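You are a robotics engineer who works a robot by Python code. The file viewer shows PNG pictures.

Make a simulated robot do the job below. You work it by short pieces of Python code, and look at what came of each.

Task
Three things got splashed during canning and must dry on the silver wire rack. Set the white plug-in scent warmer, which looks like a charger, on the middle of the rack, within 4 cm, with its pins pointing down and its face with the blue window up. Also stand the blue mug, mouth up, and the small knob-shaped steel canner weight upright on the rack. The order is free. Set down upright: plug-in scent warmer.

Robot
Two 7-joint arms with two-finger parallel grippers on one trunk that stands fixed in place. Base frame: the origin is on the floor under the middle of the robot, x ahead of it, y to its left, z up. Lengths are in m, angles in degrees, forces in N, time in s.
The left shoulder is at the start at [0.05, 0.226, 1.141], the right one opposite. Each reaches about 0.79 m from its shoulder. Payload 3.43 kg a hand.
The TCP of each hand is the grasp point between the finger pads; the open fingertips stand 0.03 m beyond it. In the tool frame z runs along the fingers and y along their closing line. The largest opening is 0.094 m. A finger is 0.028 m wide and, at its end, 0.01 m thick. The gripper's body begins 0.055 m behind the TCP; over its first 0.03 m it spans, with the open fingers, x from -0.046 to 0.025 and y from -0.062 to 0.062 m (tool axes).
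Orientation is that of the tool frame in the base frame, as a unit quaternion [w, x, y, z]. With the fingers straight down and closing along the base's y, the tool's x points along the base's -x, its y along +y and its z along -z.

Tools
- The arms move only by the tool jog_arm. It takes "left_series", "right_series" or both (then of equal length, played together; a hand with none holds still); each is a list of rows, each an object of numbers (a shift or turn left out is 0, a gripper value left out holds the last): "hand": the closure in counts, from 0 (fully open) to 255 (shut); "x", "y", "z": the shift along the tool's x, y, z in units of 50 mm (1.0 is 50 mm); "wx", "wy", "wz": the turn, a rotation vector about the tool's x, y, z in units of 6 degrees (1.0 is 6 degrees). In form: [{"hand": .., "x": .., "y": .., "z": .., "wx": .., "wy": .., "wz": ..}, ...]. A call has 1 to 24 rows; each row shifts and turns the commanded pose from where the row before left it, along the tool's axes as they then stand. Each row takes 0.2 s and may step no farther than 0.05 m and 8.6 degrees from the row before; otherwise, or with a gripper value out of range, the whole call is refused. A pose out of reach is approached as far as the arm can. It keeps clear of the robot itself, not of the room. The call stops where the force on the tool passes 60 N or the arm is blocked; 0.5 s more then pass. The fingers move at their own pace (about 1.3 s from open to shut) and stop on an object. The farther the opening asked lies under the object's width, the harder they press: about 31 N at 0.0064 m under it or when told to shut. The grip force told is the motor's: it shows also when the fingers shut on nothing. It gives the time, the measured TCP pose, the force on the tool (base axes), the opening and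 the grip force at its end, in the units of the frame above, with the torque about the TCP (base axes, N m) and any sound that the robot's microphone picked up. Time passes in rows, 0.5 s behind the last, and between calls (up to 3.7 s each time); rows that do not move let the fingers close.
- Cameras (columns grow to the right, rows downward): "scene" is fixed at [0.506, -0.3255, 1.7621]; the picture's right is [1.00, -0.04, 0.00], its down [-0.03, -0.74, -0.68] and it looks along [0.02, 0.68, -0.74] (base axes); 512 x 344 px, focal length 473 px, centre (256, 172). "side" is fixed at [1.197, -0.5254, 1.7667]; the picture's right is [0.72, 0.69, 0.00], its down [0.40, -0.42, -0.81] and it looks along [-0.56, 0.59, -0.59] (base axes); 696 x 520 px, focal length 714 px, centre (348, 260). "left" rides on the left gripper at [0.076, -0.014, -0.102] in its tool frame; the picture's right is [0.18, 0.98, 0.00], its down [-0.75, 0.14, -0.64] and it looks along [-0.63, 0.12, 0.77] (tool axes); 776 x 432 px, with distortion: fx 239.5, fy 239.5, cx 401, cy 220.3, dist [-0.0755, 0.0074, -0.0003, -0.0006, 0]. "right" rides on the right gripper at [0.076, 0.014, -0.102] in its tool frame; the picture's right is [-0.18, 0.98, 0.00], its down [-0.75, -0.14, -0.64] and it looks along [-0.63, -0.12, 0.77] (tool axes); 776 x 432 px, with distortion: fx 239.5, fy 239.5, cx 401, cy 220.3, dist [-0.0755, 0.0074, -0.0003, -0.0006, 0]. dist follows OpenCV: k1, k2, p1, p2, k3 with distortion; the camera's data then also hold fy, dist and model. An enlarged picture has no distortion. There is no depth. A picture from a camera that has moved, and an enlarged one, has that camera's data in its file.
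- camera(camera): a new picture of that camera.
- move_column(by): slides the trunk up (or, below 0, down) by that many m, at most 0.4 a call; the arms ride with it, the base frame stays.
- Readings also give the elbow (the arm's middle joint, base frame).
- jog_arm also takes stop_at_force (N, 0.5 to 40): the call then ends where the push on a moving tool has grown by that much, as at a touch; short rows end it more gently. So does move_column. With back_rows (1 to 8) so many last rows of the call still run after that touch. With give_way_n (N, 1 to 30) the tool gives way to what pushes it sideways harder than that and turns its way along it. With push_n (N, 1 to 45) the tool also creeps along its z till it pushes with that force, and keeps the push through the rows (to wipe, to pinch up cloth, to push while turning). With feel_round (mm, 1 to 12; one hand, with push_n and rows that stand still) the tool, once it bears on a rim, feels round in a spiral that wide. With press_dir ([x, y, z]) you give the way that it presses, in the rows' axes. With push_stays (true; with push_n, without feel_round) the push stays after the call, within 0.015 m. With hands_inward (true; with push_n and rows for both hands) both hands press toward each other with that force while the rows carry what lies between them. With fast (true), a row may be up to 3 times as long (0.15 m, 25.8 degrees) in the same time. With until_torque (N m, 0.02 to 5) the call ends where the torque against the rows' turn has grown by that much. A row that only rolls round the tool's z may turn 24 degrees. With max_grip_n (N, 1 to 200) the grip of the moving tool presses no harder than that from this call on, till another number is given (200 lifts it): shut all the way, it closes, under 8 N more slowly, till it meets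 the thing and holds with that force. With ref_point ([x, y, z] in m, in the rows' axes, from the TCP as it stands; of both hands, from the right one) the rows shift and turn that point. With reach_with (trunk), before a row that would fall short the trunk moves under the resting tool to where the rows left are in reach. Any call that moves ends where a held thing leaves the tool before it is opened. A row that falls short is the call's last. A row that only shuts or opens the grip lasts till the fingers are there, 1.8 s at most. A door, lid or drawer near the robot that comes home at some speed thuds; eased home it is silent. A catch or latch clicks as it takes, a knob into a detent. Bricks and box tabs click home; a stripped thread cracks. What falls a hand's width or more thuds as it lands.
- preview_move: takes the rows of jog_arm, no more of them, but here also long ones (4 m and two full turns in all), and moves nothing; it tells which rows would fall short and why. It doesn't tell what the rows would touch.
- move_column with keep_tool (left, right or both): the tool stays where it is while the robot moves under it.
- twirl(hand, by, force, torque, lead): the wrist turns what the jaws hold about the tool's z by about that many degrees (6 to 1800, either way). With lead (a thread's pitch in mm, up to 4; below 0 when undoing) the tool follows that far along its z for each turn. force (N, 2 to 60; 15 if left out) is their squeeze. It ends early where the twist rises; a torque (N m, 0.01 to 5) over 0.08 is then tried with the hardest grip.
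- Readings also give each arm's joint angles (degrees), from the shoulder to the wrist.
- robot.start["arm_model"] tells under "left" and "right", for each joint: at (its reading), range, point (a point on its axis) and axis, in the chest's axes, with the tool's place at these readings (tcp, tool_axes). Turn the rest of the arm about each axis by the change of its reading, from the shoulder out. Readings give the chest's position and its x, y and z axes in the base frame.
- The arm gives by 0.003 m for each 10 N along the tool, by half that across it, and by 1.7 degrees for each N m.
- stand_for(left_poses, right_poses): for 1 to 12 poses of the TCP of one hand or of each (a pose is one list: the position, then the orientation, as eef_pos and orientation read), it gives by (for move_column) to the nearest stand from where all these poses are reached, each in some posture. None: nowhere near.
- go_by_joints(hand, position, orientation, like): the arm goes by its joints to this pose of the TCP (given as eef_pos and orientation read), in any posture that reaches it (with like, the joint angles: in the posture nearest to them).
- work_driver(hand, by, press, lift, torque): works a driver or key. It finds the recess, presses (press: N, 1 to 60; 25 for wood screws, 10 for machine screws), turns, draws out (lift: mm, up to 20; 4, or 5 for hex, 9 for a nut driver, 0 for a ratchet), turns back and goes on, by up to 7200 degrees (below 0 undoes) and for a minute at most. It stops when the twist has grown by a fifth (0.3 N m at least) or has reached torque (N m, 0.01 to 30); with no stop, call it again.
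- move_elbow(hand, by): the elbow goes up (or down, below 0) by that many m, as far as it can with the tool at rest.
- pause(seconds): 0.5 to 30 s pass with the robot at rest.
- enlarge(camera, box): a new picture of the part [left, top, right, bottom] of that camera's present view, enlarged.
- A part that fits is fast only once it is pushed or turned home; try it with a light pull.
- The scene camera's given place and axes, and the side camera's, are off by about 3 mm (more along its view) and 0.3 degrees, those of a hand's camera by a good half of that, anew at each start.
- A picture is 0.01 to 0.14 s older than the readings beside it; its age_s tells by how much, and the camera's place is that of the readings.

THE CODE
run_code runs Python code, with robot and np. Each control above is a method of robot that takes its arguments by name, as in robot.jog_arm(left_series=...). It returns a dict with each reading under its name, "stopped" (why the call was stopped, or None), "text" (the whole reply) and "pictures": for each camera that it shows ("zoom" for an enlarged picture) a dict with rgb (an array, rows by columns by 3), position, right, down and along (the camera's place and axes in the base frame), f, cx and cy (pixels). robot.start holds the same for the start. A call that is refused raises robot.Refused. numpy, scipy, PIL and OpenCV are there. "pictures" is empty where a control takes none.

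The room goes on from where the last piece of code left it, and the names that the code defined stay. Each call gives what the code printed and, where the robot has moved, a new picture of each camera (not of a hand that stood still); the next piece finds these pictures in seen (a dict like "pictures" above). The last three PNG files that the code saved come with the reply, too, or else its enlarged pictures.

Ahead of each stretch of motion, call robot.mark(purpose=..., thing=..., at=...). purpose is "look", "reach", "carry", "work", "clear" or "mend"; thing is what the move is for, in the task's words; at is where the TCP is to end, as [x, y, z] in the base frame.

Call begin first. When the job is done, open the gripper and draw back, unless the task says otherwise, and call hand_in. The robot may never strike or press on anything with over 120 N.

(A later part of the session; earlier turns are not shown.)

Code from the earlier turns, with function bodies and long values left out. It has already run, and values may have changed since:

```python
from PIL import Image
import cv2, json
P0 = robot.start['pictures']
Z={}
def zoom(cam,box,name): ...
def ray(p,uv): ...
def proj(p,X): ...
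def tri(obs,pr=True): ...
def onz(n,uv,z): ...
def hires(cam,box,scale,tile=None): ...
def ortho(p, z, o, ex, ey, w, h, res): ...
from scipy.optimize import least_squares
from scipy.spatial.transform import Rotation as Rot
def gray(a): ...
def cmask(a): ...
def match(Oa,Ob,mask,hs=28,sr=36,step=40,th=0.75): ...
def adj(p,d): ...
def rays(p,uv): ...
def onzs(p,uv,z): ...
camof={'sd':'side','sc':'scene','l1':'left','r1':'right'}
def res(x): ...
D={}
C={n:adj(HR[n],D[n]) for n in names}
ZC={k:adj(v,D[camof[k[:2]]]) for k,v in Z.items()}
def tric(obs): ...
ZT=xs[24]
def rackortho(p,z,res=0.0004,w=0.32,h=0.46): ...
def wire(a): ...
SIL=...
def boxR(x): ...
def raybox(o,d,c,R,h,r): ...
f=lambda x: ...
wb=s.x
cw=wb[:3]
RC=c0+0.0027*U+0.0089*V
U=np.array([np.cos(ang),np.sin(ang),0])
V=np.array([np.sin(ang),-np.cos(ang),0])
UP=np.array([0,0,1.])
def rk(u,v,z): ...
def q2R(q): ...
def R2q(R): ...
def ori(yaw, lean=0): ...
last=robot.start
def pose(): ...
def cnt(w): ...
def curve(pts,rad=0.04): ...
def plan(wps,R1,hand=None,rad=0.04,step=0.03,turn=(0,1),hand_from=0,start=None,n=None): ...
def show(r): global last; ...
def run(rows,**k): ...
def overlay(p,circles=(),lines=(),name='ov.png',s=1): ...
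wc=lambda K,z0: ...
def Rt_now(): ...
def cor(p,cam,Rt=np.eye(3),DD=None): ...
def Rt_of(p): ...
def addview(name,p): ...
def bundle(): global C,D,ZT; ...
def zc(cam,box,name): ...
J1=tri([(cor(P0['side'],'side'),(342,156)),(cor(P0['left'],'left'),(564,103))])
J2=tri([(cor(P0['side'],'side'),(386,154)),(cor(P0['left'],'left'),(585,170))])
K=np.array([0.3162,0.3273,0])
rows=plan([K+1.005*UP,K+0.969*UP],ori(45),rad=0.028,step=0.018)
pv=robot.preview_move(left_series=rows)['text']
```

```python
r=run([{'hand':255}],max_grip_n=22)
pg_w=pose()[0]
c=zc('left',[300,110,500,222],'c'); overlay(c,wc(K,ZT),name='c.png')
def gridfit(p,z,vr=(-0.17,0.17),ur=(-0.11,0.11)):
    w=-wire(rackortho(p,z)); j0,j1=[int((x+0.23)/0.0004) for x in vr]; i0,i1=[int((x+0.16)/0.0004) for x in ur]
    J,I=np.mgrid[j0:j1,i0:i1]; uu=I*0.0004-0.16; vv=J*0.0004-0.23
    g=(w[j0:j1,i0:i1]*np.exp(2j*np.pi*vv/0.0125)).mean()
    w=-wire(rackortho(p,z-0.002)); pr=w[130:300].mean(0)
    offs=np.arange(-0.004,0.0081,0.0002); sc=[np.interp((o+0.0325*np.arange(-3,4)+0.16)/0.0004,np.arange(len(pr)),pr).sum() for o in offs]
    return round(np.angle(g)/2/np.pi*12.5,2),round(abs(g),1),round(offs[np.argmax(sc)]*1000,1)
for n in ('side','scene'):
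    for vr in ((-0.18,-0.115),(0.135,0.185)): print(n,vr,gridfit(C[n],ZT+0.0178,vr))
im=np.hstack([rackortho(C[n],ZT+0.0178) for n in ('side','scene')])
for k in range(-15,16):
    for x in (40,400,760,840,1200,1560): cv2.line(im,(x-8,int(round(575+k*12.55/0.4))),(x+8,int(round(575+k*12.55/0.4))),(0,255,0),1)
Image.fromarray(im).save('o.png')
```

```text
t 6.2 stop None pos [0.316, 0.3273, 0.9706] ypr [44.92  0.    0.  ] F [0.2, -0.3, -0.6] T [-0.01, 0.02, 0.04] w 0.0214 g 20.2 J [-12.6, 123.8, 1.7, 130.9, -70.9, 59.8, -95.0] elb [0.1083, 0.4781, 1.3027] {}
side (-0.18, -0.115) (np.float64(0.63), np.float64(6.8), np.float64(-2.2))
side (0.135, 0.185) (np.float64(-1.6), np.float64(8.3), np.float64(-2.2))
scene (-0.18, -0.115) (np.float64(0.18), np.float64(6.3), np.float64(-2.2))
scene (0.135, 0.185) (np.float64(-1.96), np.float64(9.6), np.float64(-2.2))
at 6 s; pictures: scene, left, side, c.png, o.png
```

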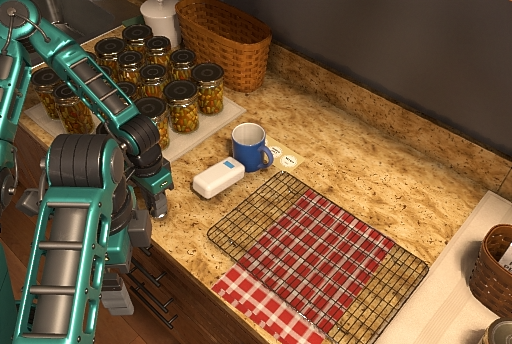

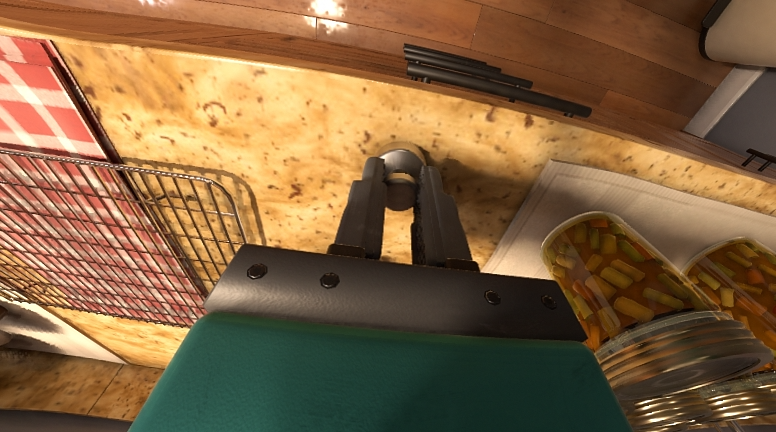

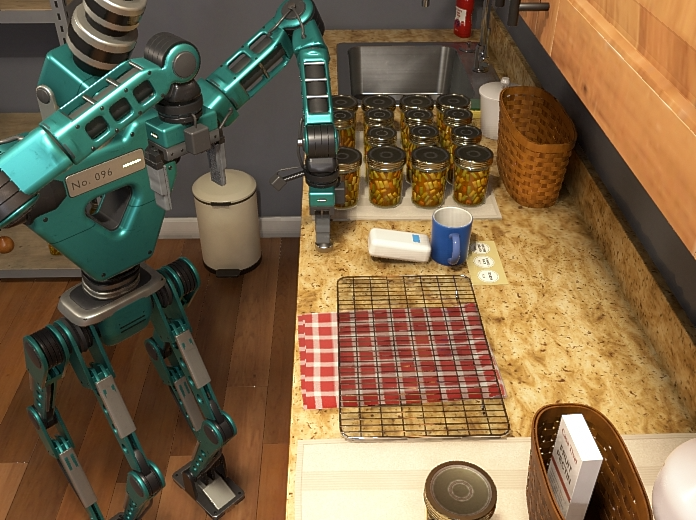

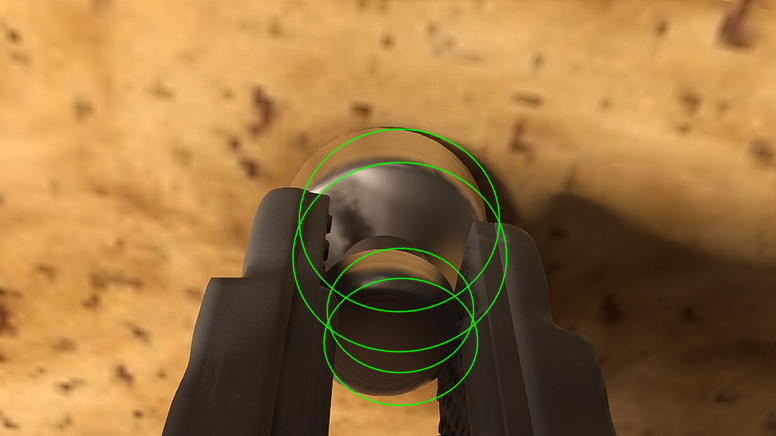

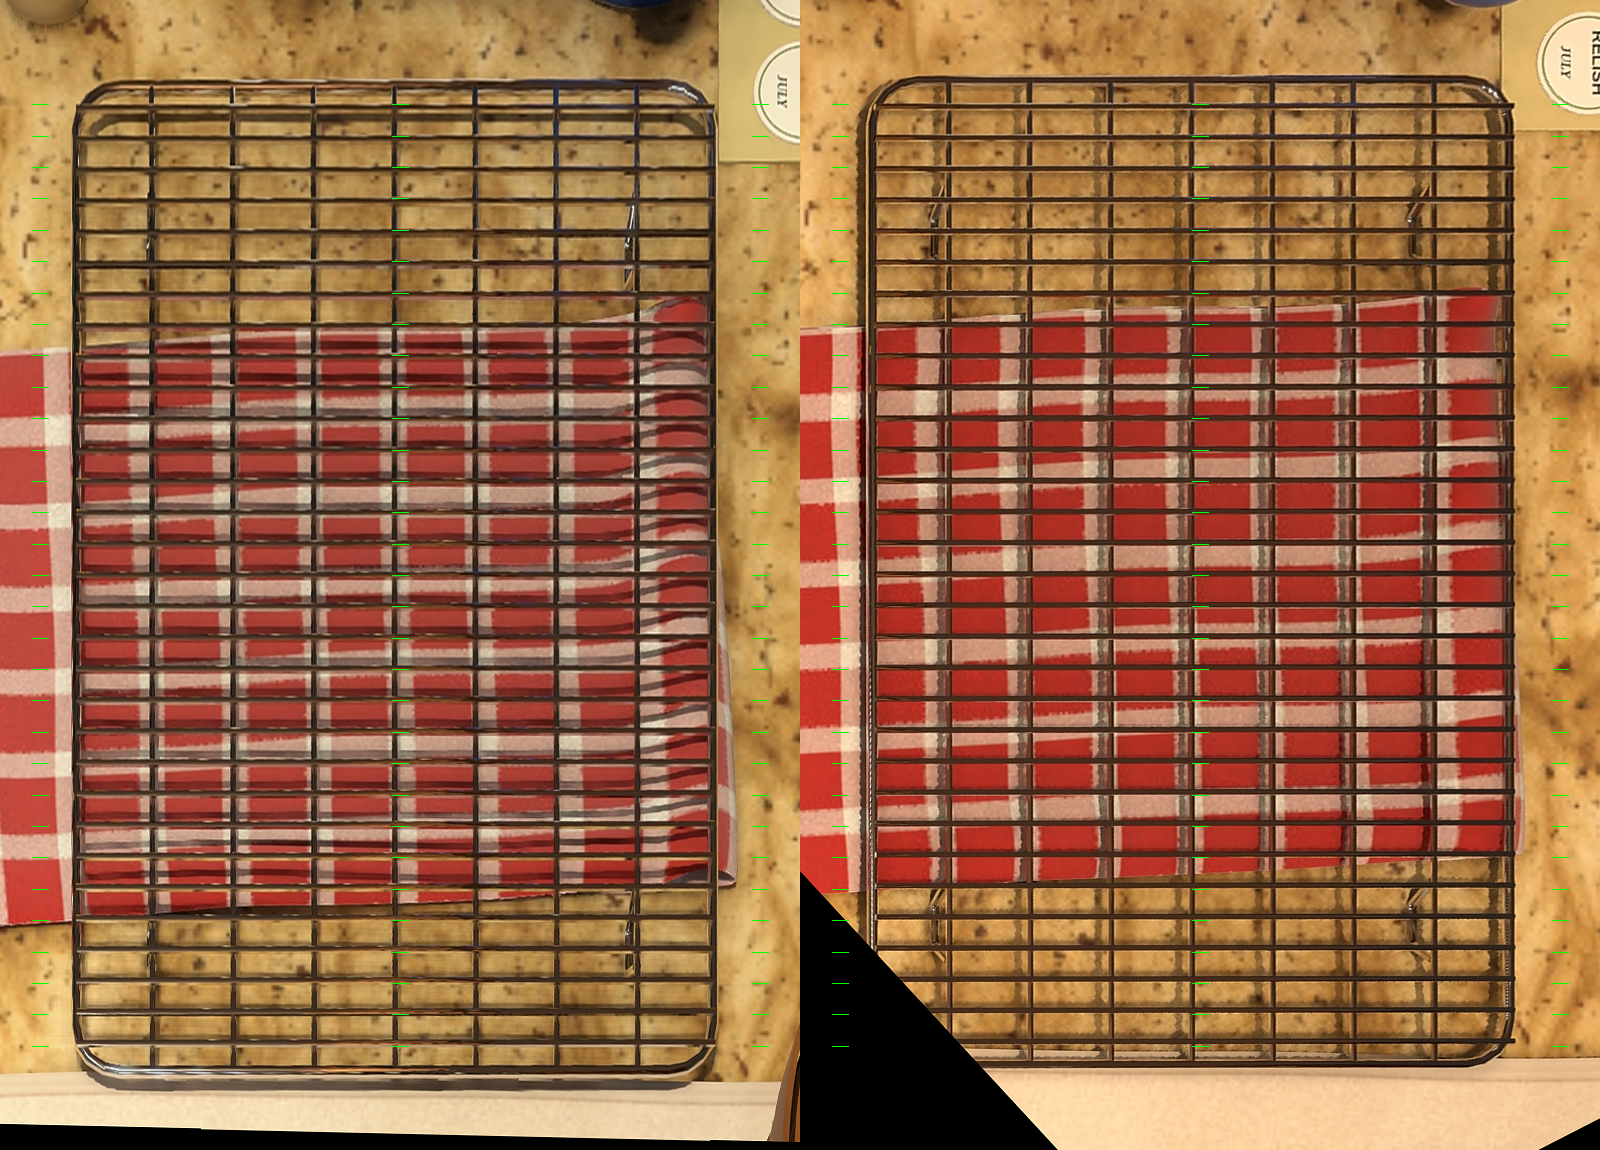

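```python
RC=RC-0.0022*U-0.0007*V; c0=RC.copy()
tg=rk(-0.065,-9*0.01247,0)
robot.mark(purpose='carry',thing='steel canner weight',at=[float(tg[0]),float(tg[1]),0.9895])
p=pose()[0]
rows=plan([[p[0],p[1],1.04],tg+1.04*UP,tg+0.997*UP],ori(45),rad=[0.05,0.035],step=0.03)
pv=robot.preview_move(left_series=rows)['text']; print(len(rows),pv)
assert pv.startswith('every row')
r=run(rows)
def down(dz,n):
    R=pose()[1]; d=R.T@np.array([0,0,-dz/n])/0.05
    return [dict(x=float(d[0]),y=float(d[1]),z=float(d[2])) for _ in range(n)]
if r['stopped'] is None and r['left_gripper_width']>0.018:
    r=run(down(0.0105,7),stop_at_force=2.0)
b=zc('side',[320,240,440,330],'b'); a=zc('scene',[215,200,320,275],'a'); c=zc('left',[300,100,500,212],'c')
```

```text
14 every row is in reach
t 9.5 stop None pos [0.526, 0.2423, 0.9966] ypr [44.92  0.    0.  ] F [-0.5, 0.0, -0.3] T [0.02, 0.02, -0.04] w 0.0211 g 19.9 J [-58.0, 146.6, 46.1, 81.7, -58.8, 72.0, -102.3] elb [0.2788, 0.3814, 1.2685] {}
t 11.6 stop stopped in row 7 (left hand): the force on the tool changed by as much as was asked; the commanded pose now lies on the row's line, as far along as the tool got pos [0.5262, 0.2419, 0.9879] ypr [44.92  0.    0.  ] F [0.6, -0.1, 0.7] T [0.05, 0.02, 0.01] w 0.0211 g 19.9 J [-58.7, 146.6, 45.7, 82.1, -59.2, 70.8, -101.9] elb [0.2807, 0.3794, 1.2659] {}
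at 12 s; pictures: scene, left, side, b.png, a.png, c.png
```

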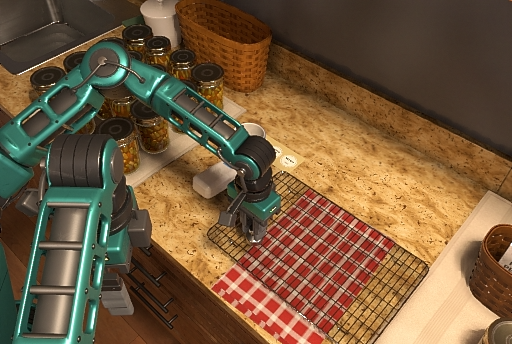

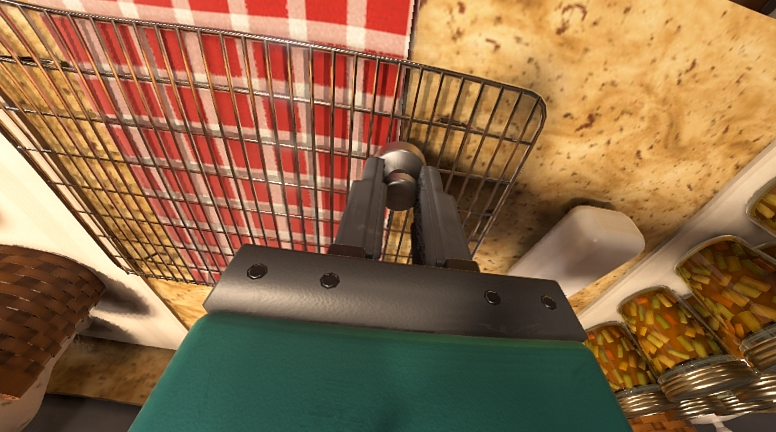

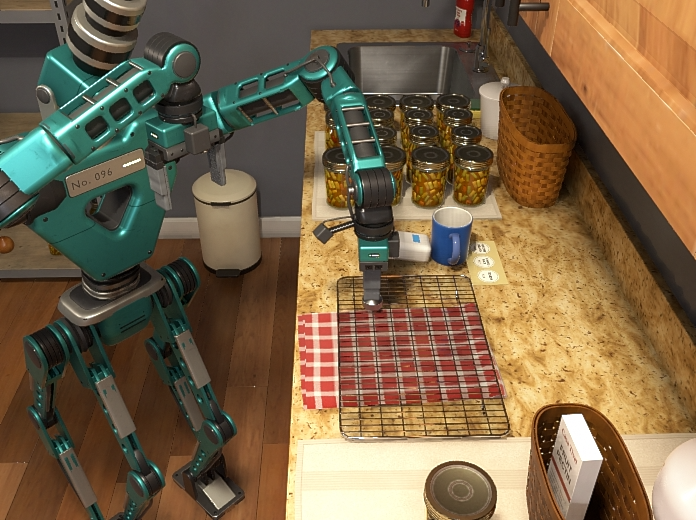

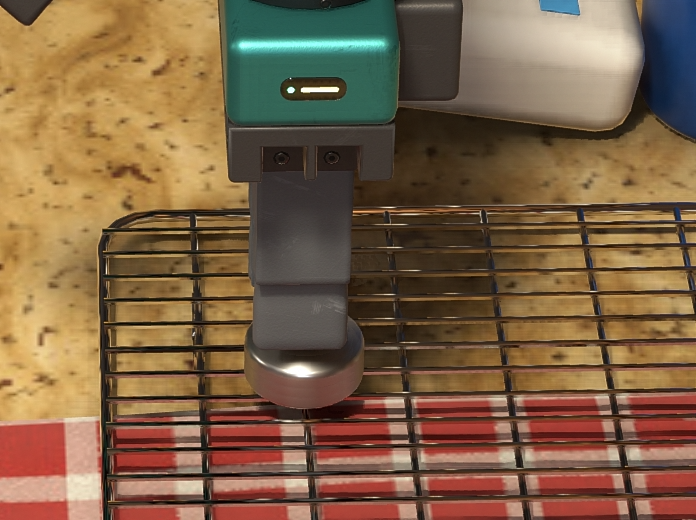

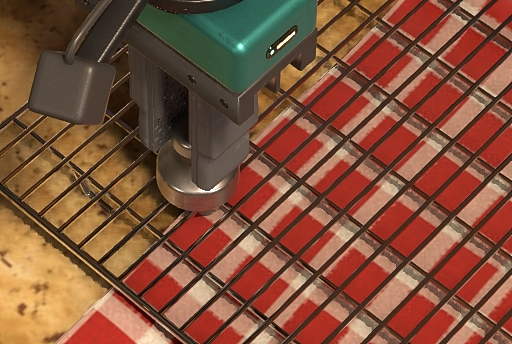

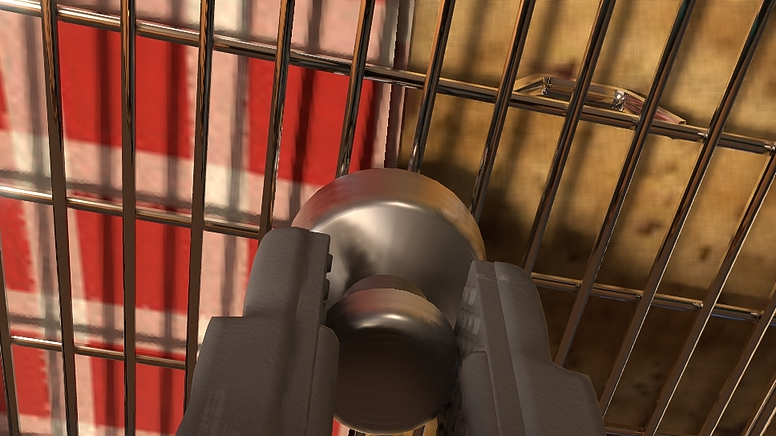

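```python
pL=robot.enlarge(camera='left',box=[120,10,600,280])['pictures']['zoom']; Z['L3']=pL
pc=cor(pL,'left',Rt_of(pL))
ZW=ZT+0.0172
im=np.hstack([rackortho(pc,ZW),rackortho(pc,ZW-0.001)])
for k in range(-15,16):
    for x in (100,240,400,900,1040,1200): cv2.line(im,(x-8,int(round(575+k*12.49/0.4))),(x+8,int(round(575+k*12.49/0.4))),(0,255,0),2)
Image.fromarray(im[:750]).save('o.png')
for n in SIL: ZC[n]=adj(Z[n],D[camof[n[:2]]])
RS=[ray(ZC[n],uv) for n in SIL for uv in SIL[n]]
f=lambda x: np.array([raybox(o,d,x[:3],boxR(x),x[6:9],x[9]) for o,d in RS])*1000
wb=least_squares(f,wb,x_scale=[.001]*3+[.02]*3+[.001]*4).x; Rw=boxR(wb); cw=wb[:3]; print(cw,np.degrees(wb[3:6]),2*wb[6:9])
def longrows(seq):
    p,R=pose(); rows=[]
    for q,Rn in seq:
        d=R.T@(np.array(q)-p)/0.05; w=np.degrees(Rot.from_matrix(R.T@Rn).as_rotvec())/6
        rows.append(dict(zip(['x','y','z','wx','wy','wz'],map(float,[*d,*w])))); p,R=np.array(q),Rn
    return rows
for L in (8,12,16):
    Rg=ori(45,L); pgw=cw+0.016*Rw[:,2]-0.006*Rw[:,0]
    print(L,robot.preview_move(left_series=longrows([(pose()[0]+0.06*UP,ori(45)),(pgw-0.07*Rg[:,2],Rg),(pgw,Rg),(pgw+0.09*UP,Rg),(rk(-0.019,0,1.05),ori(45,L+9.7)),(rk(-0.019,0,0.971),ori(45,L+9.7))]))['text'])
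```

```text
[0.45120928 0.40734672 0.94707394] [44.93751038  9.67391735  0.52724807] [0.12486429 0.05847668 0.04138916]
8 left hand would fall short: row 5, 6 (row 5: joint 1, 2 at its end (1 is at the shoulder); short by 0.085 m and 3.0 degrees; another posture of the arm reaches the last pose; with reach_with the robot looks for a place from which the rows are in reach)
12 left hand would fall short: row 5, 6 (row 5: joint 1, 2 at its end (1 is at the shoulder); short by 0.084 m and 3.0 degrees; another posture of the arm reaches the last pose; with reach_with the robot looks for a place from which the rows are in reach)
16 left hand would fall short: row 5, 6 (row 5: joint 1, 2 at its end (1 is at the shoulder); short by 0.081 m and 3.0 degrees; another posture of the arm reaches the last pose; with reach_with the robot looks for a place from which the rows are in reach)
at 12 s; pictures: scene, side, o.png
```

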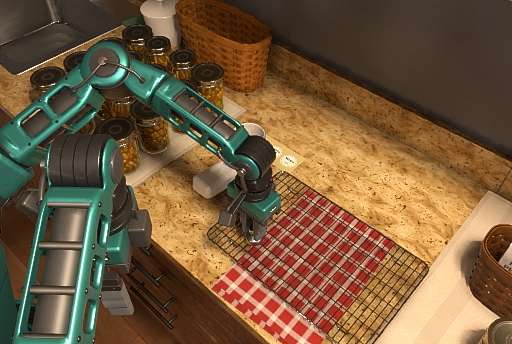

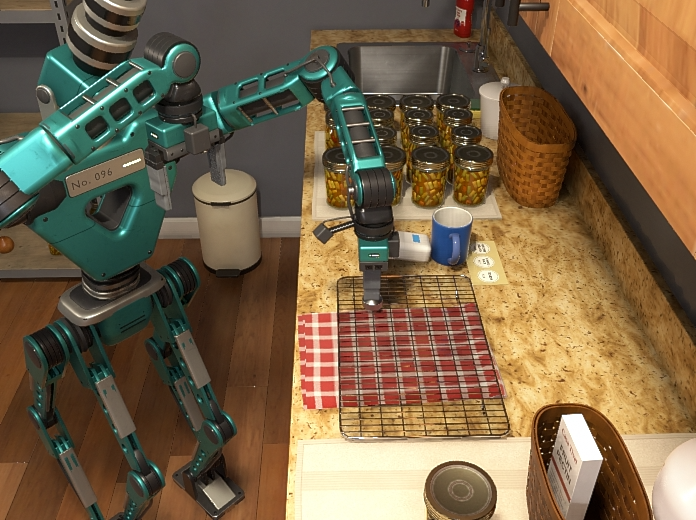

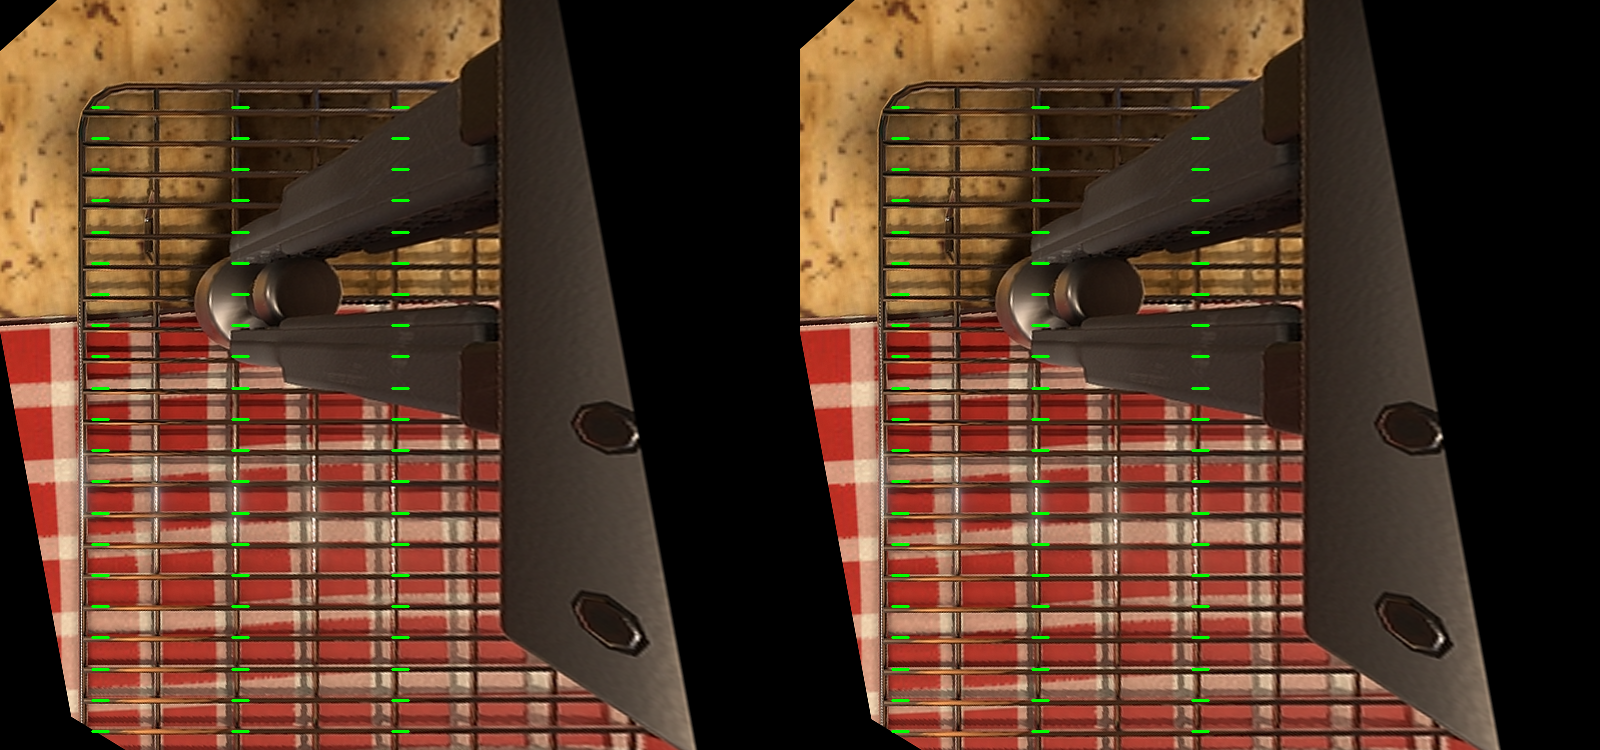

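```python
AM=robot.start['arm_model']['left']; AT=np.array(AM['at']); RG=np.array(AM['range']); PT=np.array(AM['point']); AX=np.array(AM['axis']); AX/=np.linalg.norm(AX,axis=1)[:,None]
def fk(q,full=False):
    R=np.eye(3); t=np.zeros(3); pts=[]
    for i in range(7):
        pts.append(R@PT[i]+t)
        Ri=Rot.from_rotvec(AX[i]*np.radians(q[i]-AT[i])).as_matrix()
        t=t+R@(PT[i]-Ri@PT[i]); R=R@Ri
    ch=np.array(last['chest position'])
    p=R@AM['tcp']+t+ch; Rt=R@np.array(AM['tool_axes']).T
    return (p,Rt,np.array(pts)+ch) if full else (p,Rt)
q=np.array(last['left_joint angles']); print(fk(q)[0],last['left_eef_pos'],last['chest position'])
def ik(p,R,q0,fix=None):
    def f(q):
        a,b=fk(q); e=[(a-p)*1000,np.degrees(Rot.from_matrix(R.T@b).as_rotvec())*3,(q-q0)*0.003]
        if fix: e.append([(q[fix[0]]-fix[1])])
        return np.concatenate(e)
    s=least_squares(f,np.clip(q0,RG[:,0]+1.1,RG[:,1]-1.1),bounds=(RG[:,0]+0.3,RG[:,1]-0.3)); return s.x,np.linalg.norm(s.fun[:6])
Rg=ori(45,12); pgw=cw+0.016*Rw[:,2]-0.006*Rw[:,0]
for j3 in (-60,-80,-100,-120,-140):
    for nm,(p,R) in dict(grasp=(pgw,Rg),put=(rk(-0.019,0,0.971),ori(45,21.7))).items():
        s,e=ik(p,R,np.array([100,40,j3,80,-60,60,-100.]),(2,j3)); print(nm,s.round(0),round(e,1),fk(s,True)[2][3].round(3))
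def segd(P,a,b):
    t=np.clip((P-a)@(b-a)/((b-a)@(b-a)),0,1); return np.linalg.norm(P-a-t[:,None]*(b-a),axis=1)
def jl(qa,qb,pr=False):
    F=[fk(qa+(qb-qa)*t,True) for t in np.linspace(0,1,15)]
    P=np.array([f[0] for f in F])
    if pr:
        for f in F: print(f[0].round(3),f[1][:,2].round(2),f[2][3].round(3),f[2][5].round(3))
    return segd(P,P[0],P[-1]).max().round(3),P[:,2].min().round(3),min(f[2][3][2] for f in F).round(3)
for pa,pb in [((0.526,0.242,1.08),pgw-0.12*Rg[:,2]),((0.42,0.30,1.12),pgw-0.15*Rg[:,2]),((0.35,0.35,1.12),pgw-0.15*Rg[:,2])]:
    qa,e=ik(np.array(pa),ori(45),q)
    for j3 in (-80,-100,-120,-140):
        qb,e2=ik(np.array(pb),Rg,np.array([100,40,j3,80,-60,60,-100.]),(2,j3)); print(pa,qa.round(),qb.round(),round(e,1),round(e2,1),jl(qa,qb))
```

```text
[0.52470145 0.24260228 0.98725745] [0.5262, 0.2419, 0.9879] [-0.0007, 0.0009, 1.1403]
grasp [  67.   71.  -60.  104. -107.   96. -106.] 0.0 [0.161 0.507 1.103]
put [  77.   16.  -60.   57. -137.   99. -105.] 0.0 [0.341 0.294 1.084]
grasp [  83.   73.  -80.  104. -103.   91. -105.] 0.0 [0.159 0.51  1.131]
put [  86.   19.  -80.   57. -119.   92.  -99.] 0.0 [0.342 0.307 1.124]
grasp [ 100.   73. -100.  104.  -99.   86. -104.] 0.0 [0.158 0.51  1.156]
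put [  95.   19. -100.   57. -103.   83.  -96.] 0.0 [0.342 0.307 1.165]
grasp [ 116.   71. -120.  104.  -95.   80. -103.] 0.0 [0.159 0.507 1.183]
put [ 104.   16. -120.   57.  -86.   74.  -95.] 0.0 [0.339 0.293 1.205]
grasp [ 131.   66. -140.  104.  -89.   73. -103.] 0.0 [0.162 0.499 1.218]
put [ 112.   10. -140.   57.  -67.   64.  -98.] 0.0 [0.335 0.265 1.239]
(0.526, 0.242, 1.08) [ -53.  147.   53.   76.  -57.   84. -104.] [ 101.   70.  -80.  104.  -93.  107. -103.] 0.0 0.0 (np.float64(0.204), np.float64(1.036), np.float64(1.138))
(0.526, 0.242, 1.08) [ -53.  147.   53.   76.  -57.   84. -104.] [ 118.   70. -100.  104.  -89.  101. -103.] 0.0 0.0 (np.float64(0.212), np.float64(1.026), np.float64(1.142))
(0.526, 0.242, 1.08) [ -53.  147.   53.   76.  -57.   84. -104.] [ 134.   68. -120.  104.  -84.   95. -103.] 0.0 0.0 (np.float64(0.219), np.float64(1.011), np.float64(1.144))
(0.526, 0.242, 1.08) [ -53.  147.   53.   76.  -57.   84. -104.] [ 149.   63. -140.  104.  -78.   87. -105.] 0.0 0.0 (np.float64(0.216), np.float64(0.996), np.float64(1.143))
(0.42, 0.3, 1.12) [ -33.  128.   46.  100.  -58.   90. -100.] [ 106.   69.  -80.  103.  -91.  111. -103.] 0.0 0.0 (np.float64(0.134), np.float64(1.063), np.float64(1.137))
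(0.42, 0.3, 1.12) [ -33.  128.   46.  100.  -58.   90. -100.] [ 122.   69. -100.  103.  -86.  105. -103.] 0.0 0.0 (np.float64(0.134), np.float64(1.054), np.float64(1.142))
(0.42, 0.3, 1.12) [ -33.  128.   46.  100.  -58.   90. -100.] [ 138.   66. -120.  103.  -81.   98. -103.] 0.0 0.0 (np.float64(0.131), np.float64(1.044), np.float64(1.144))
(0.42, 0.3, 1.12) [ -33.  128.   46.  100.  -58.   90. -100.] [ 153.   61. -140.  103.  -75.   89. -105.] 0.0 0.0 (np.float64(0.122), np.float64(1.032), np.float64(1.143))
(0.35, 0.35, 1.12) [-27. 109.  51. 112. -65. 103. -98.] [ 106.   69.  -80.  103.  -91.  111. -103.] 0.0 0.0 (np.float64(0.092), np.float64(1.068), np.float64(1.129))
(0.35, 0.35, 1.12) [-27. 109.  51. 112. -65. 103. -98.] [ 122.   69. -100.  103.  -86.  105. -103.] 0.0 0.0 (np.float64(0.087), np.float64(1.062), np.float64(1.135))
(0.35, 0.35, 1.12) [-27. 109.  51. 112. -65. 103. -98.] [ 138.   66. -120.  103.  -81.   98. -103.] 0.0 0.0 (np.float64(0.081), np.float64(1.055), np.float64(1.136))
(0.35, 0.35, 1.12) [-27. 109.  51. 112. -65. 103. -98.] [ 153.   61. -140.  103.  -75.   89. -105.] 0.0 0.0 (np.float64(0.075), np.float64(1.045), np.float64(1.134))
at 12 s; pictures: none, as the robot has not moved
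```

```python
Rg=ori(45,10)
for pa,pb in [((0.45,0.30,1.11),(0.44,0.396,1.10)),((0.43,0.31,1.13),(0.435,0.391,1.12))]:
    qa,e=ik(np.array(pa),ori(45,4),q)
    qb,e2=ik(np.array(pb),Rg,np.array([100,40,-85,80,-60,60,-100.]),(2,-85)); print(qa.round(),qb.round()); print(jl(qa,qb,True))
```

```text
[ -36.  133.   45.   97.  -61.   86. -101.] [ 108.   68.  -85.   98.  -90.  108. -106.]
[0.45 0.3  1.11] [ 0.05  0.05 -1.  ] [0.187 0.441 1.307] [0.441 0.291 1.3  ]
[0.436 0.359 1.131] [ 0.09  0.09 -0.99] [0.149 0.459 1.31 ] [0.419 0.343 1.319]
[0.416 0.411 1.142] [ 0.11  0.1  -0.99] [0.113 0.475 1.304] [0.394 0.391 1.33 ]
[0.392 0.453 1.144] [ 0.13  0.1  -0.99] [0.082 0.49  1.289] [0.368 0.435 1.331]
[0.371 0.484 1.135] [ 0.14  0.07 -0.99] [0.058 0.503 1.268] [0.345 0.472 1.323]
[0.355 0.504 1.12 ] [ 0.14  0.02 -0.99] [0.042 0.513 1.243] [0.329 0.5   1.308]
[0.347 0.514 1.101] [ 0.14 -0.02 -0.99] [0.034 0.521 1.216] [0.32  0.518 1.289]
[0.346 0.513 1.081] [ 0.14 -0.07 -0.99] [0.036 0.527 1.19 ] [0.32  0.527 1.269]
[0.353 0.504 1.064] [ 0.13 -0.11 -0.99] [0.046 0.53  1.167] [0.329 0.526 1.252]
[0.365 0.489 1.053] [ 0.11 -0.14 -0.98] [0.063 0.531 1.15 ] [0.343 0.515 1.24 ]
[0.381 0.47  1.048] [ 0.1  -0.14 -0.98] [0.085 0.529 1.14 ] [0.361 0.496 1.235]
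[0.398 0.449 1.051] [ 0.09 -0.12 -0.99] [0.109 0.525 1.138] [0.38  0.471 1.238]
[0.414 0.428 1.06 ] [ 0.09 -0.06 -0.99] [0.133 0.519 1.144] [0.397 0.44  1.249]
[0.429 0.41  1.077] [ 0.1   0.02 -0.99] [0.156 0.511 1.159] [0.41  0.407 1.266]
[0.44  0.396 1.1  ] [ 0.12  0.12 -0.98] [0.173 0.501 1.182] [0.417 0.373 1.287]
(np.float64(0.151), np.float64(1.048), np.float64(1.138))
[ -32.  129.   45.   99.  -61.   90. -101.] [ 111.   67.  -85.   98.  -89.  110. -106.]
[0.43 0.31 1.13] [ 0.05  0.05 -1.  ] [0.168 0.452 1.306] [0.421 0.301 1.32 ]
[0.416 0.364 1.146] [ 0.09  0.08 -0.99] [0.132 0.469 1.305] [0.4   0.35  1.335]
[0.397 0.411 1.153] [ 0.11  0.08 -0.99] [0.099 0.484 1.295] [0.376 0.396 1.342]
[0.377 0.448 1.152] [ 0.12  0.06 -0.99] [0.071 0.497 1.279] [0.353 0.437 1.34 ]
[0.359 0.476 1.142] [ 0.13  0.03 -0.99] [0.051 0.508 1.257] [0.334 0.47  1.33 ]
[0.347 0.493 1.126] [ 0.14 -0.02 -0.99] [0.039 0.517 1.231] [0.321 0.496 1.315]
[0.342 0.5   1.108] [ 0.14 -0.07 -0.99] [0.035 0.524 1.205] [0.316 0.513 1.296]
[0.344 0.499 1.091] [ 0.14 -0.11 -0.98] [0.04  0.528 1.181] [0.318 0.52  1.278]
[0.352 0.49  1.076] [ 0.13 -0.15 -0.98] [0.052 0.53  1.161] [0.329 0.518 1.263]
[0.365 0.475 1.067] [ 0.11 -0.16 -0.98] [0.07  0.53  1.146] [0.344 0.506 1.253]
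[0.381 0.457 1.064] [ 0.1  -0.16 -0.98] [0.092 0.528 1.139] [0.362 0.487 1.251]
[0.397 0.438 1.069] [ 0.09 -0.13 -0.99] [0.116 0.524 1.14 ] [0.38  0.462 1.256]
[0.413 0.419 1.08 ] [ 0.09 -0.07 -0.99] [0.14  0.517 1.149] [0.395 0.432 1.268]
[0.425 0.403 1.097] [ 0.1   0.01 -0.99] [0.16  0.509 1.166] [0.406 0.4   1.286]
[0.435 0.391 1.12 ] [ 0.12  0.12 -0.98] [0.175 0.499 1.19 ] [0.412 0.368 1.307]
(np.float64(0.144), np.float64(1.064), np.float64(1.139))
at 12 s; pictures: none, as the robot has not moved
```

```python
pa=np.array([0.44,0.305,1.135]); pb=np.array([0.432,0.388,1.13])
qa,e=ik(pa,ori(45,4),q); qb,e2=ik(pb,Rg,np.array([100,40,-90,80,-60,60,-100.]),(2,-90)); print(qb.round(),jl(qa,qb))
p=pose()[0]
rows=[{'hand':cnt(0.045)}]+plan([p+0.08*UP,pa],ori(45,4),hand=0,rad=0.05,turn=(0.3,1))
pv=robot.preview_move(left_series=rows)['text']; print(len(rows),pv)
assert pv.startswith('every row')
robot.mark(purpose='clear',thing='steel canner weight',at=pa.tolist())
r=run(rows)
assert r['stopped'] is None
robot.mark(purpose='reach',thing='plug-in scent warmer',at=pgw.tolist())
try:
    r=show(robot.go_by_joints(hand='left',position=pb.tolist(),orientation=[float(x) for x in R2q(Rg)],like=[float(x) for x in qb])); print(r['text'])
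except robot.Refused as e: print('refused',e)
```

```text
[ 116.   67.  -90.   98.  -86.  110. -105.] (np.float64(0.152), np.float64(1.068), np.float64(1.141))
10 every row is in reach
t 14.4 stop None pos [0.4405, 0.3036, 1.1337] ypr [44.81 -3.75  0.07] F [-0.2, 0.1, -0.4] T [-0.01, -0.01, 0.01] w 0.0939 g 0.0 J [-33.0, 131.8, 45.1, 96.3, -59.6, 89.0, -101.8] elb [0.18, 0.443, 1.3116] {}
t 19.8 stop None pos [0.4327, 0.3873, 1.1295] ypr [45.21 -9.67 -0.05] F [-0.1, -0.2, 0.1] T [0.01, 0.02, -0.02] w 0.0939 g 0.1 J [118.0, 67.1, -92.3, 97.6, -85.6, 109.3, -105.2] elb [0.1694, 0.4966, 1.203] {}
time: 19.8
left_eef_pos: [0.4327, 0.3873, 1.1295]
left_orientation: [0.078, -0.383, 0.92, 0.032]
left_wrist_force: [-0.1, -0.2, 0.1]
left_torque: [0.01, 0.02, -0.02]
left_gripper_width: 0.0939
left_finger_force: 0.1
left_joint angles: [118.0, 67.1, -92.3, 97.6, -85.6, 109.3, -105.2]
left_elbow: [0.1694, 0.4966, 1.203]
right_eef_pos: [0.3472, 0.0133, 1.2209]
right_orientation: [0.0, 0.0, 1.0, 0.0]
right_wrist_force: [0.0, 0.1, 0.2]
right_torque: [0.04, 0.02, 0.03]
right_gripper_width: 0.0942
right_finger_force: 0.0
right_joint angles: [119.6, 9.4, -73.6, 85.5, -60.4, 111.0, -93.9]
right_elbow: [0.3081, -0.2564, 1.2951]
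trunk travel left (down, up): [-0.169, 0.098]
chest position: [0.0009, -0.0007, 1.1396]
chest axes: [[1.0, 0.0, 0.0], [0.0, 1.0, -0.0001], [0.0, 0.0001, 1.0]]
at 20 s; pictures: scene, left, side
```

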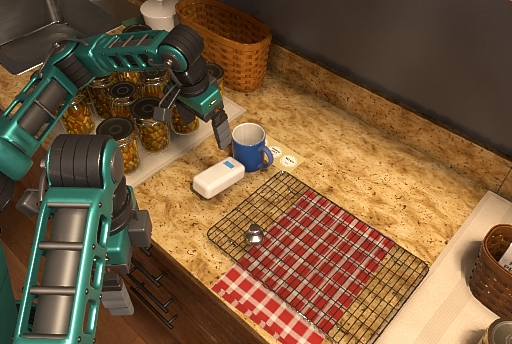

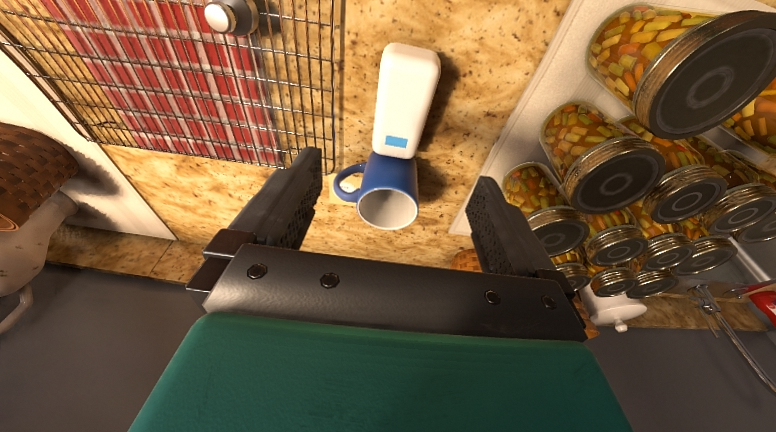

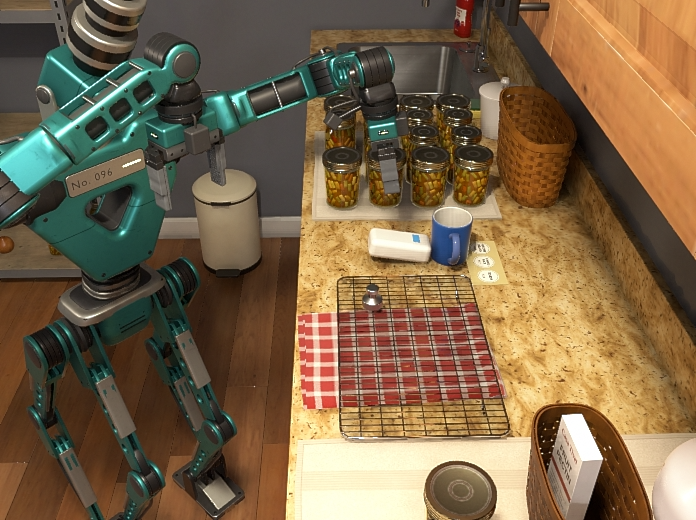

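```python
Rg=ori(44.95,10); pgw=cw+0.0175*Rw[:,2]-0.006*Rw[:,0]; print(pgw)
print(robot.preview_move(left_series=longrows([(pgw,Rg),(pgw+0.09*UP,Rg),(rk(-0.019,0,1.04),ori(45,19.7)),(rk(-0.019,0,0.971),ori(45,19.7))]))['text'])
rows=plan([pgw-0.06*Rg[:,2]],Rg)
r=run(rows)
def boxlines(c,R):
    h=wb[6:9]; r_=wb[9]; L=[]
    for z in (-h[2]+r_,h[2]-r_): L.append([c+R@[sx*h[0],sy*h[1],z] for sx,sy in((1,1),(1,-1),(-1,-1),(-1,1),(1,1))])
    L.append([c+R@[x,y,0.0215] for x,y in((0.023,0.013),(0.0365,0.013),(0.0365,-0.013),(0.023,-0.013),(0.023,0.013))])
    for y in(-0.00635,0.00635): L.append([c+R@[x,y,z] for x,z in((-0.038,-0.0207),(-0.038,-0.0372),(-0.032,-0.0372),(-0.032,-0.0207))])
    return L
c=zc('left',[220,40,580,243],'c'); overlay(c,lines=boxlines(cw,Rw),name='c.png')
```

```text
[0.44921773 0.40513202 0.96533261]
every row is in reach
t 21.3 stop None pos [0.4415, 0.3964, 1.0261] ypr [ 44.83 -10.59   0.1 ] F [0.0, -0.1, 0.4] T [-0.01, -0.03, 0.01] w 0.0939 g 0.2 J [106.2, 71.9, -96.1, 103.5, -93.2, 95.4, -104.6] elb [0.1578, 0.507, 1.17] {}
at 21 s; pictures: scene, left, side, c.png
```

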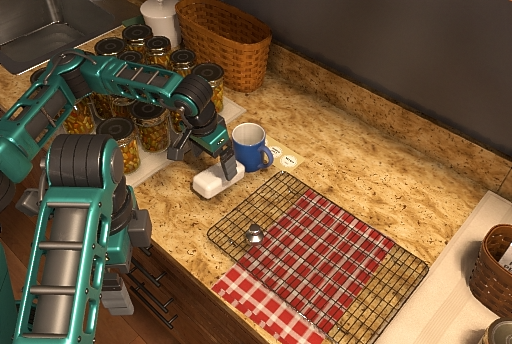

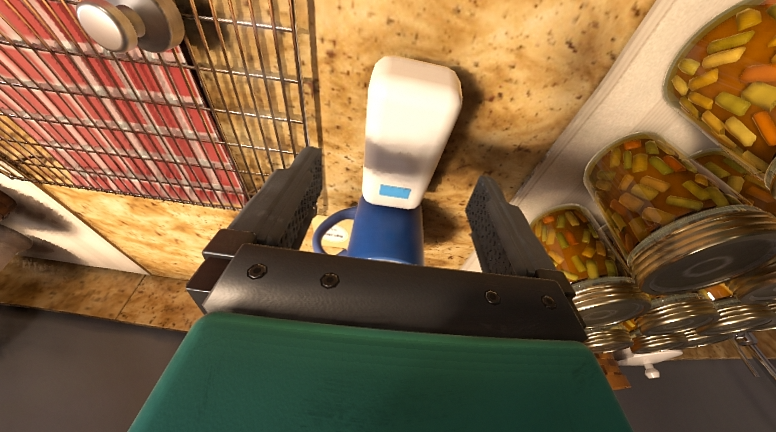

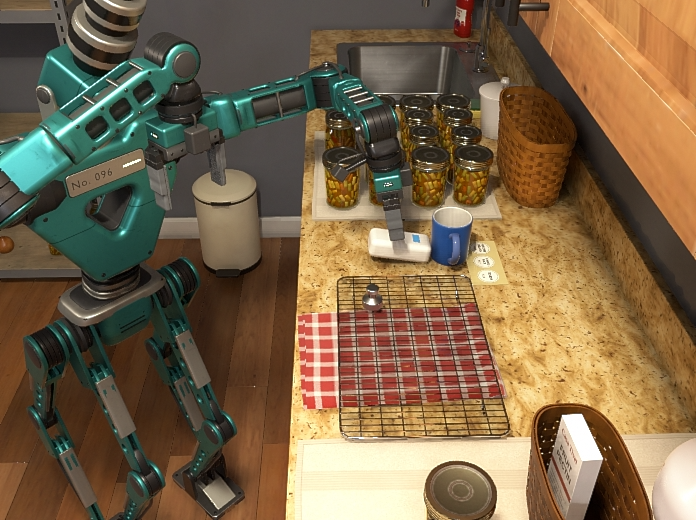

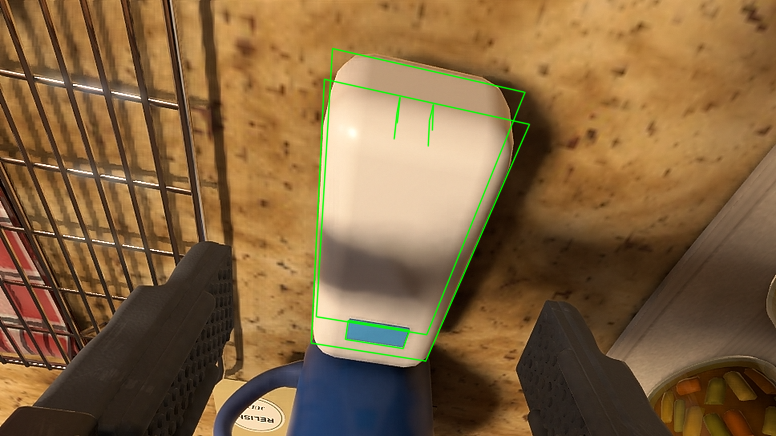

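```python
r=run(plan([pgw],Rg,step=0.02))
assert r['stopped'] is None
c=zc('left',[220,40,580,243],'c'); overlay(c,lines=boxlines(cw,Rw),name='c0.png')
def window(p,guess):
    h=cv2.cvtColor(p['rgb'],cv2.COLOR_RGB2HSV)
    m=((h[...,0]>88)&(h[...,0]<106)&(h[...,1]>60)&(h[...,2]>50)).astype(np.uint8)
    n,lab,st,cen=cv2.connectedComponentsWithStats(m)
    g=proj(p,guess)[0]; ok=[i for i in range(1,n) if st[i,4]>60]
    if not ok: return None
    i=min(ok,key=lambda i:np.linalg.norm(cen[i]-g)); return cen[i]+0.5,cen[i]+0.5-g
b=zc('side',[345,200,465,290],'b'); wv=window(b,cw+Rw@[0.0298,0,0.0215]); print(wv)
if wv is not None and np.linalg.norm(wv[1])<6:
    r=run([{'hand':255}],max_grip_n=30)
    pg,Rgm=pose()
    c=zc('left',[220,40,580,243],'c'); overlay(c,lines=boxlines(cw,Rw),name='c.png')
    b=zc('side',[345,200,465,290],'b'); overlay(b,lines=boxlines(cw,Rw),name='b.png')
```

```text
t 22.8 stop None pos [0.4489, 0.408, 0.9633] ypr [44.73 -9.72  0.1 ] F [0.8, 0.1, -0.1] T [0.01, 0.0, -0.01] w 0.0939 g 0.1 J [100.9, 72.4, -101.5, 101.6, -96.4, 85.7, -105.8] elb [0.158, 0.5093, 1.1604] {}
(array([412.39220463, 222.5091352 ]), array([-0.07470634, -0.28452183]))
t 24.1 stop None pos [0.4489, 0.408, 0.9636] ypr [44.73 -9.72  0.1 ] F [-1.1, -0.8, -0.1] T [0.02, 0.03, -0.02] w 0.062 g 30.6 J [100.9, 72.4, -101.5, 101.7, -96.4, 85.7, -105.8] elb [0.158, 0.5093, 1.1604] {}
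at 24 s; pictures: scene, left, side, c0.png, c.png, b.png
```

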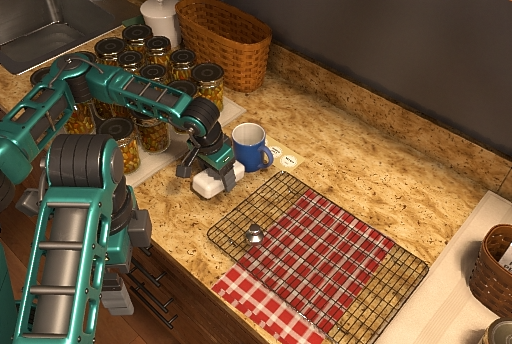

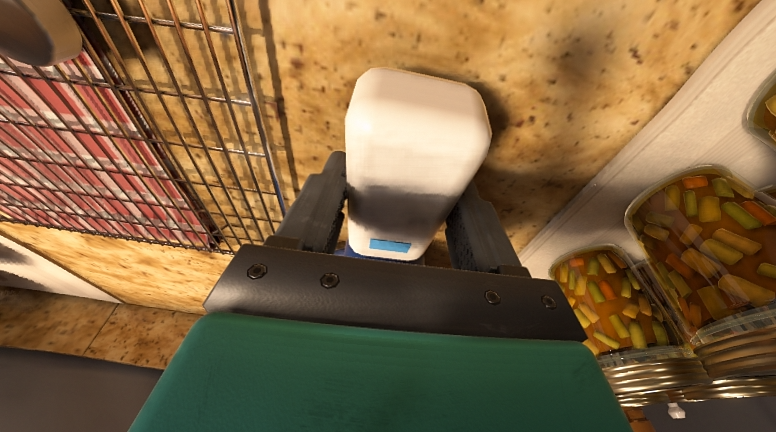

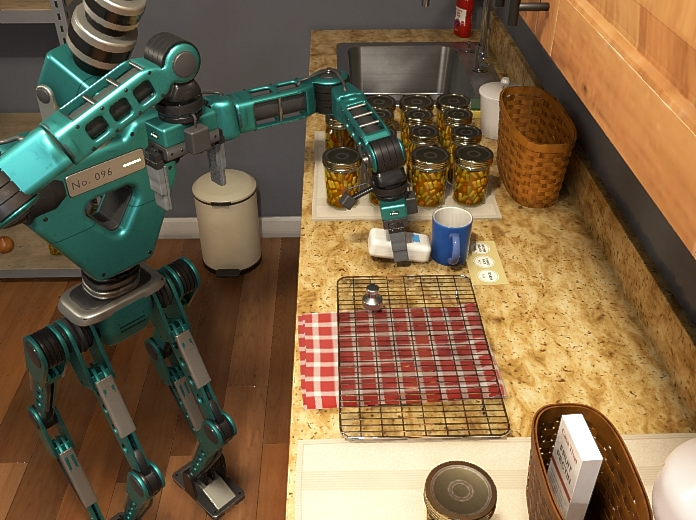

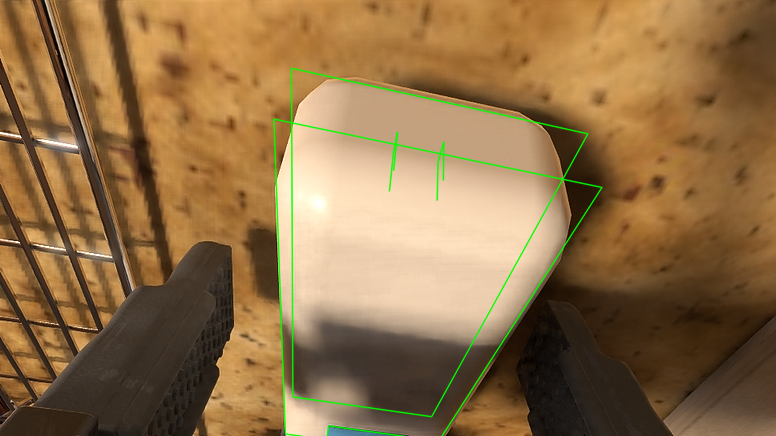

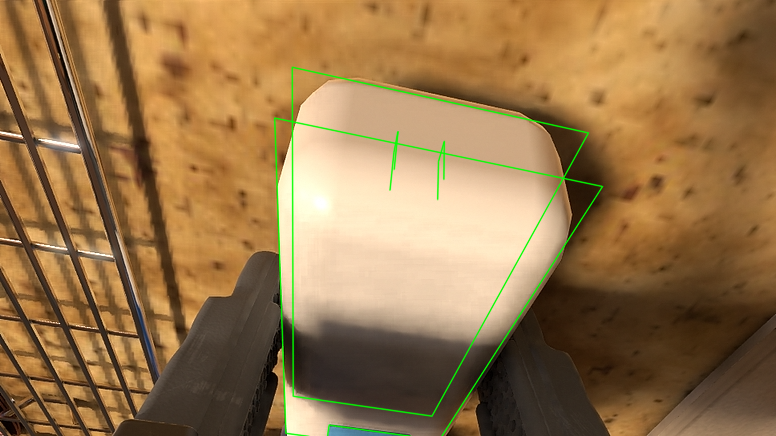

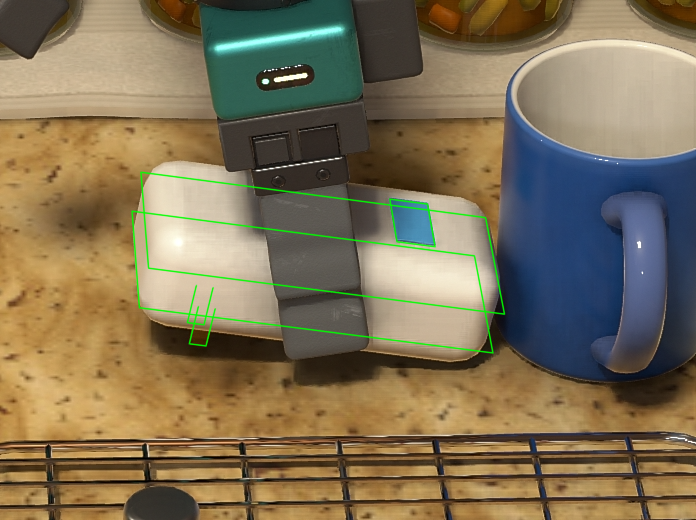

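```python
r=show(robot.pause(seconds=0.5))
pg,Rgm=pose()
c=zc('left',[220,55,580,258],'cg'); overlay(c,lines=boxlines(cw,Rw),name='c.png')
b=zc('side',[345,200,465,290],'b'); overlay(b,lines=boxlines(cw,Rw),name='b.png'); print(window(b,cw+Rw@[0.0298,0,0.0215]))
print(Rgm.T@(cw-pg))
```

```text
t 24.6 stop None pos [0.4489, 0.4079, 0.9636] ypr [44.73 -9.72  0.1 ] F [-0.6, 0.1, 0.3] T [0.02, 0.04, 0.04] w 0.0617 g 31.3 J [100.9, 72.3, -101.5, 101.7, -96.4, 85.7, -105.8] elb [0.158, 0.5093, 1.1604] {}
(array([412.25229358, 221.82110092]), array([-0.21461739, -0.97255611]))
[ 0.00155707 -0.00204604  0.01649662]
at 25 s; pictures: scene, side, cg.png, c.png, b.png
```

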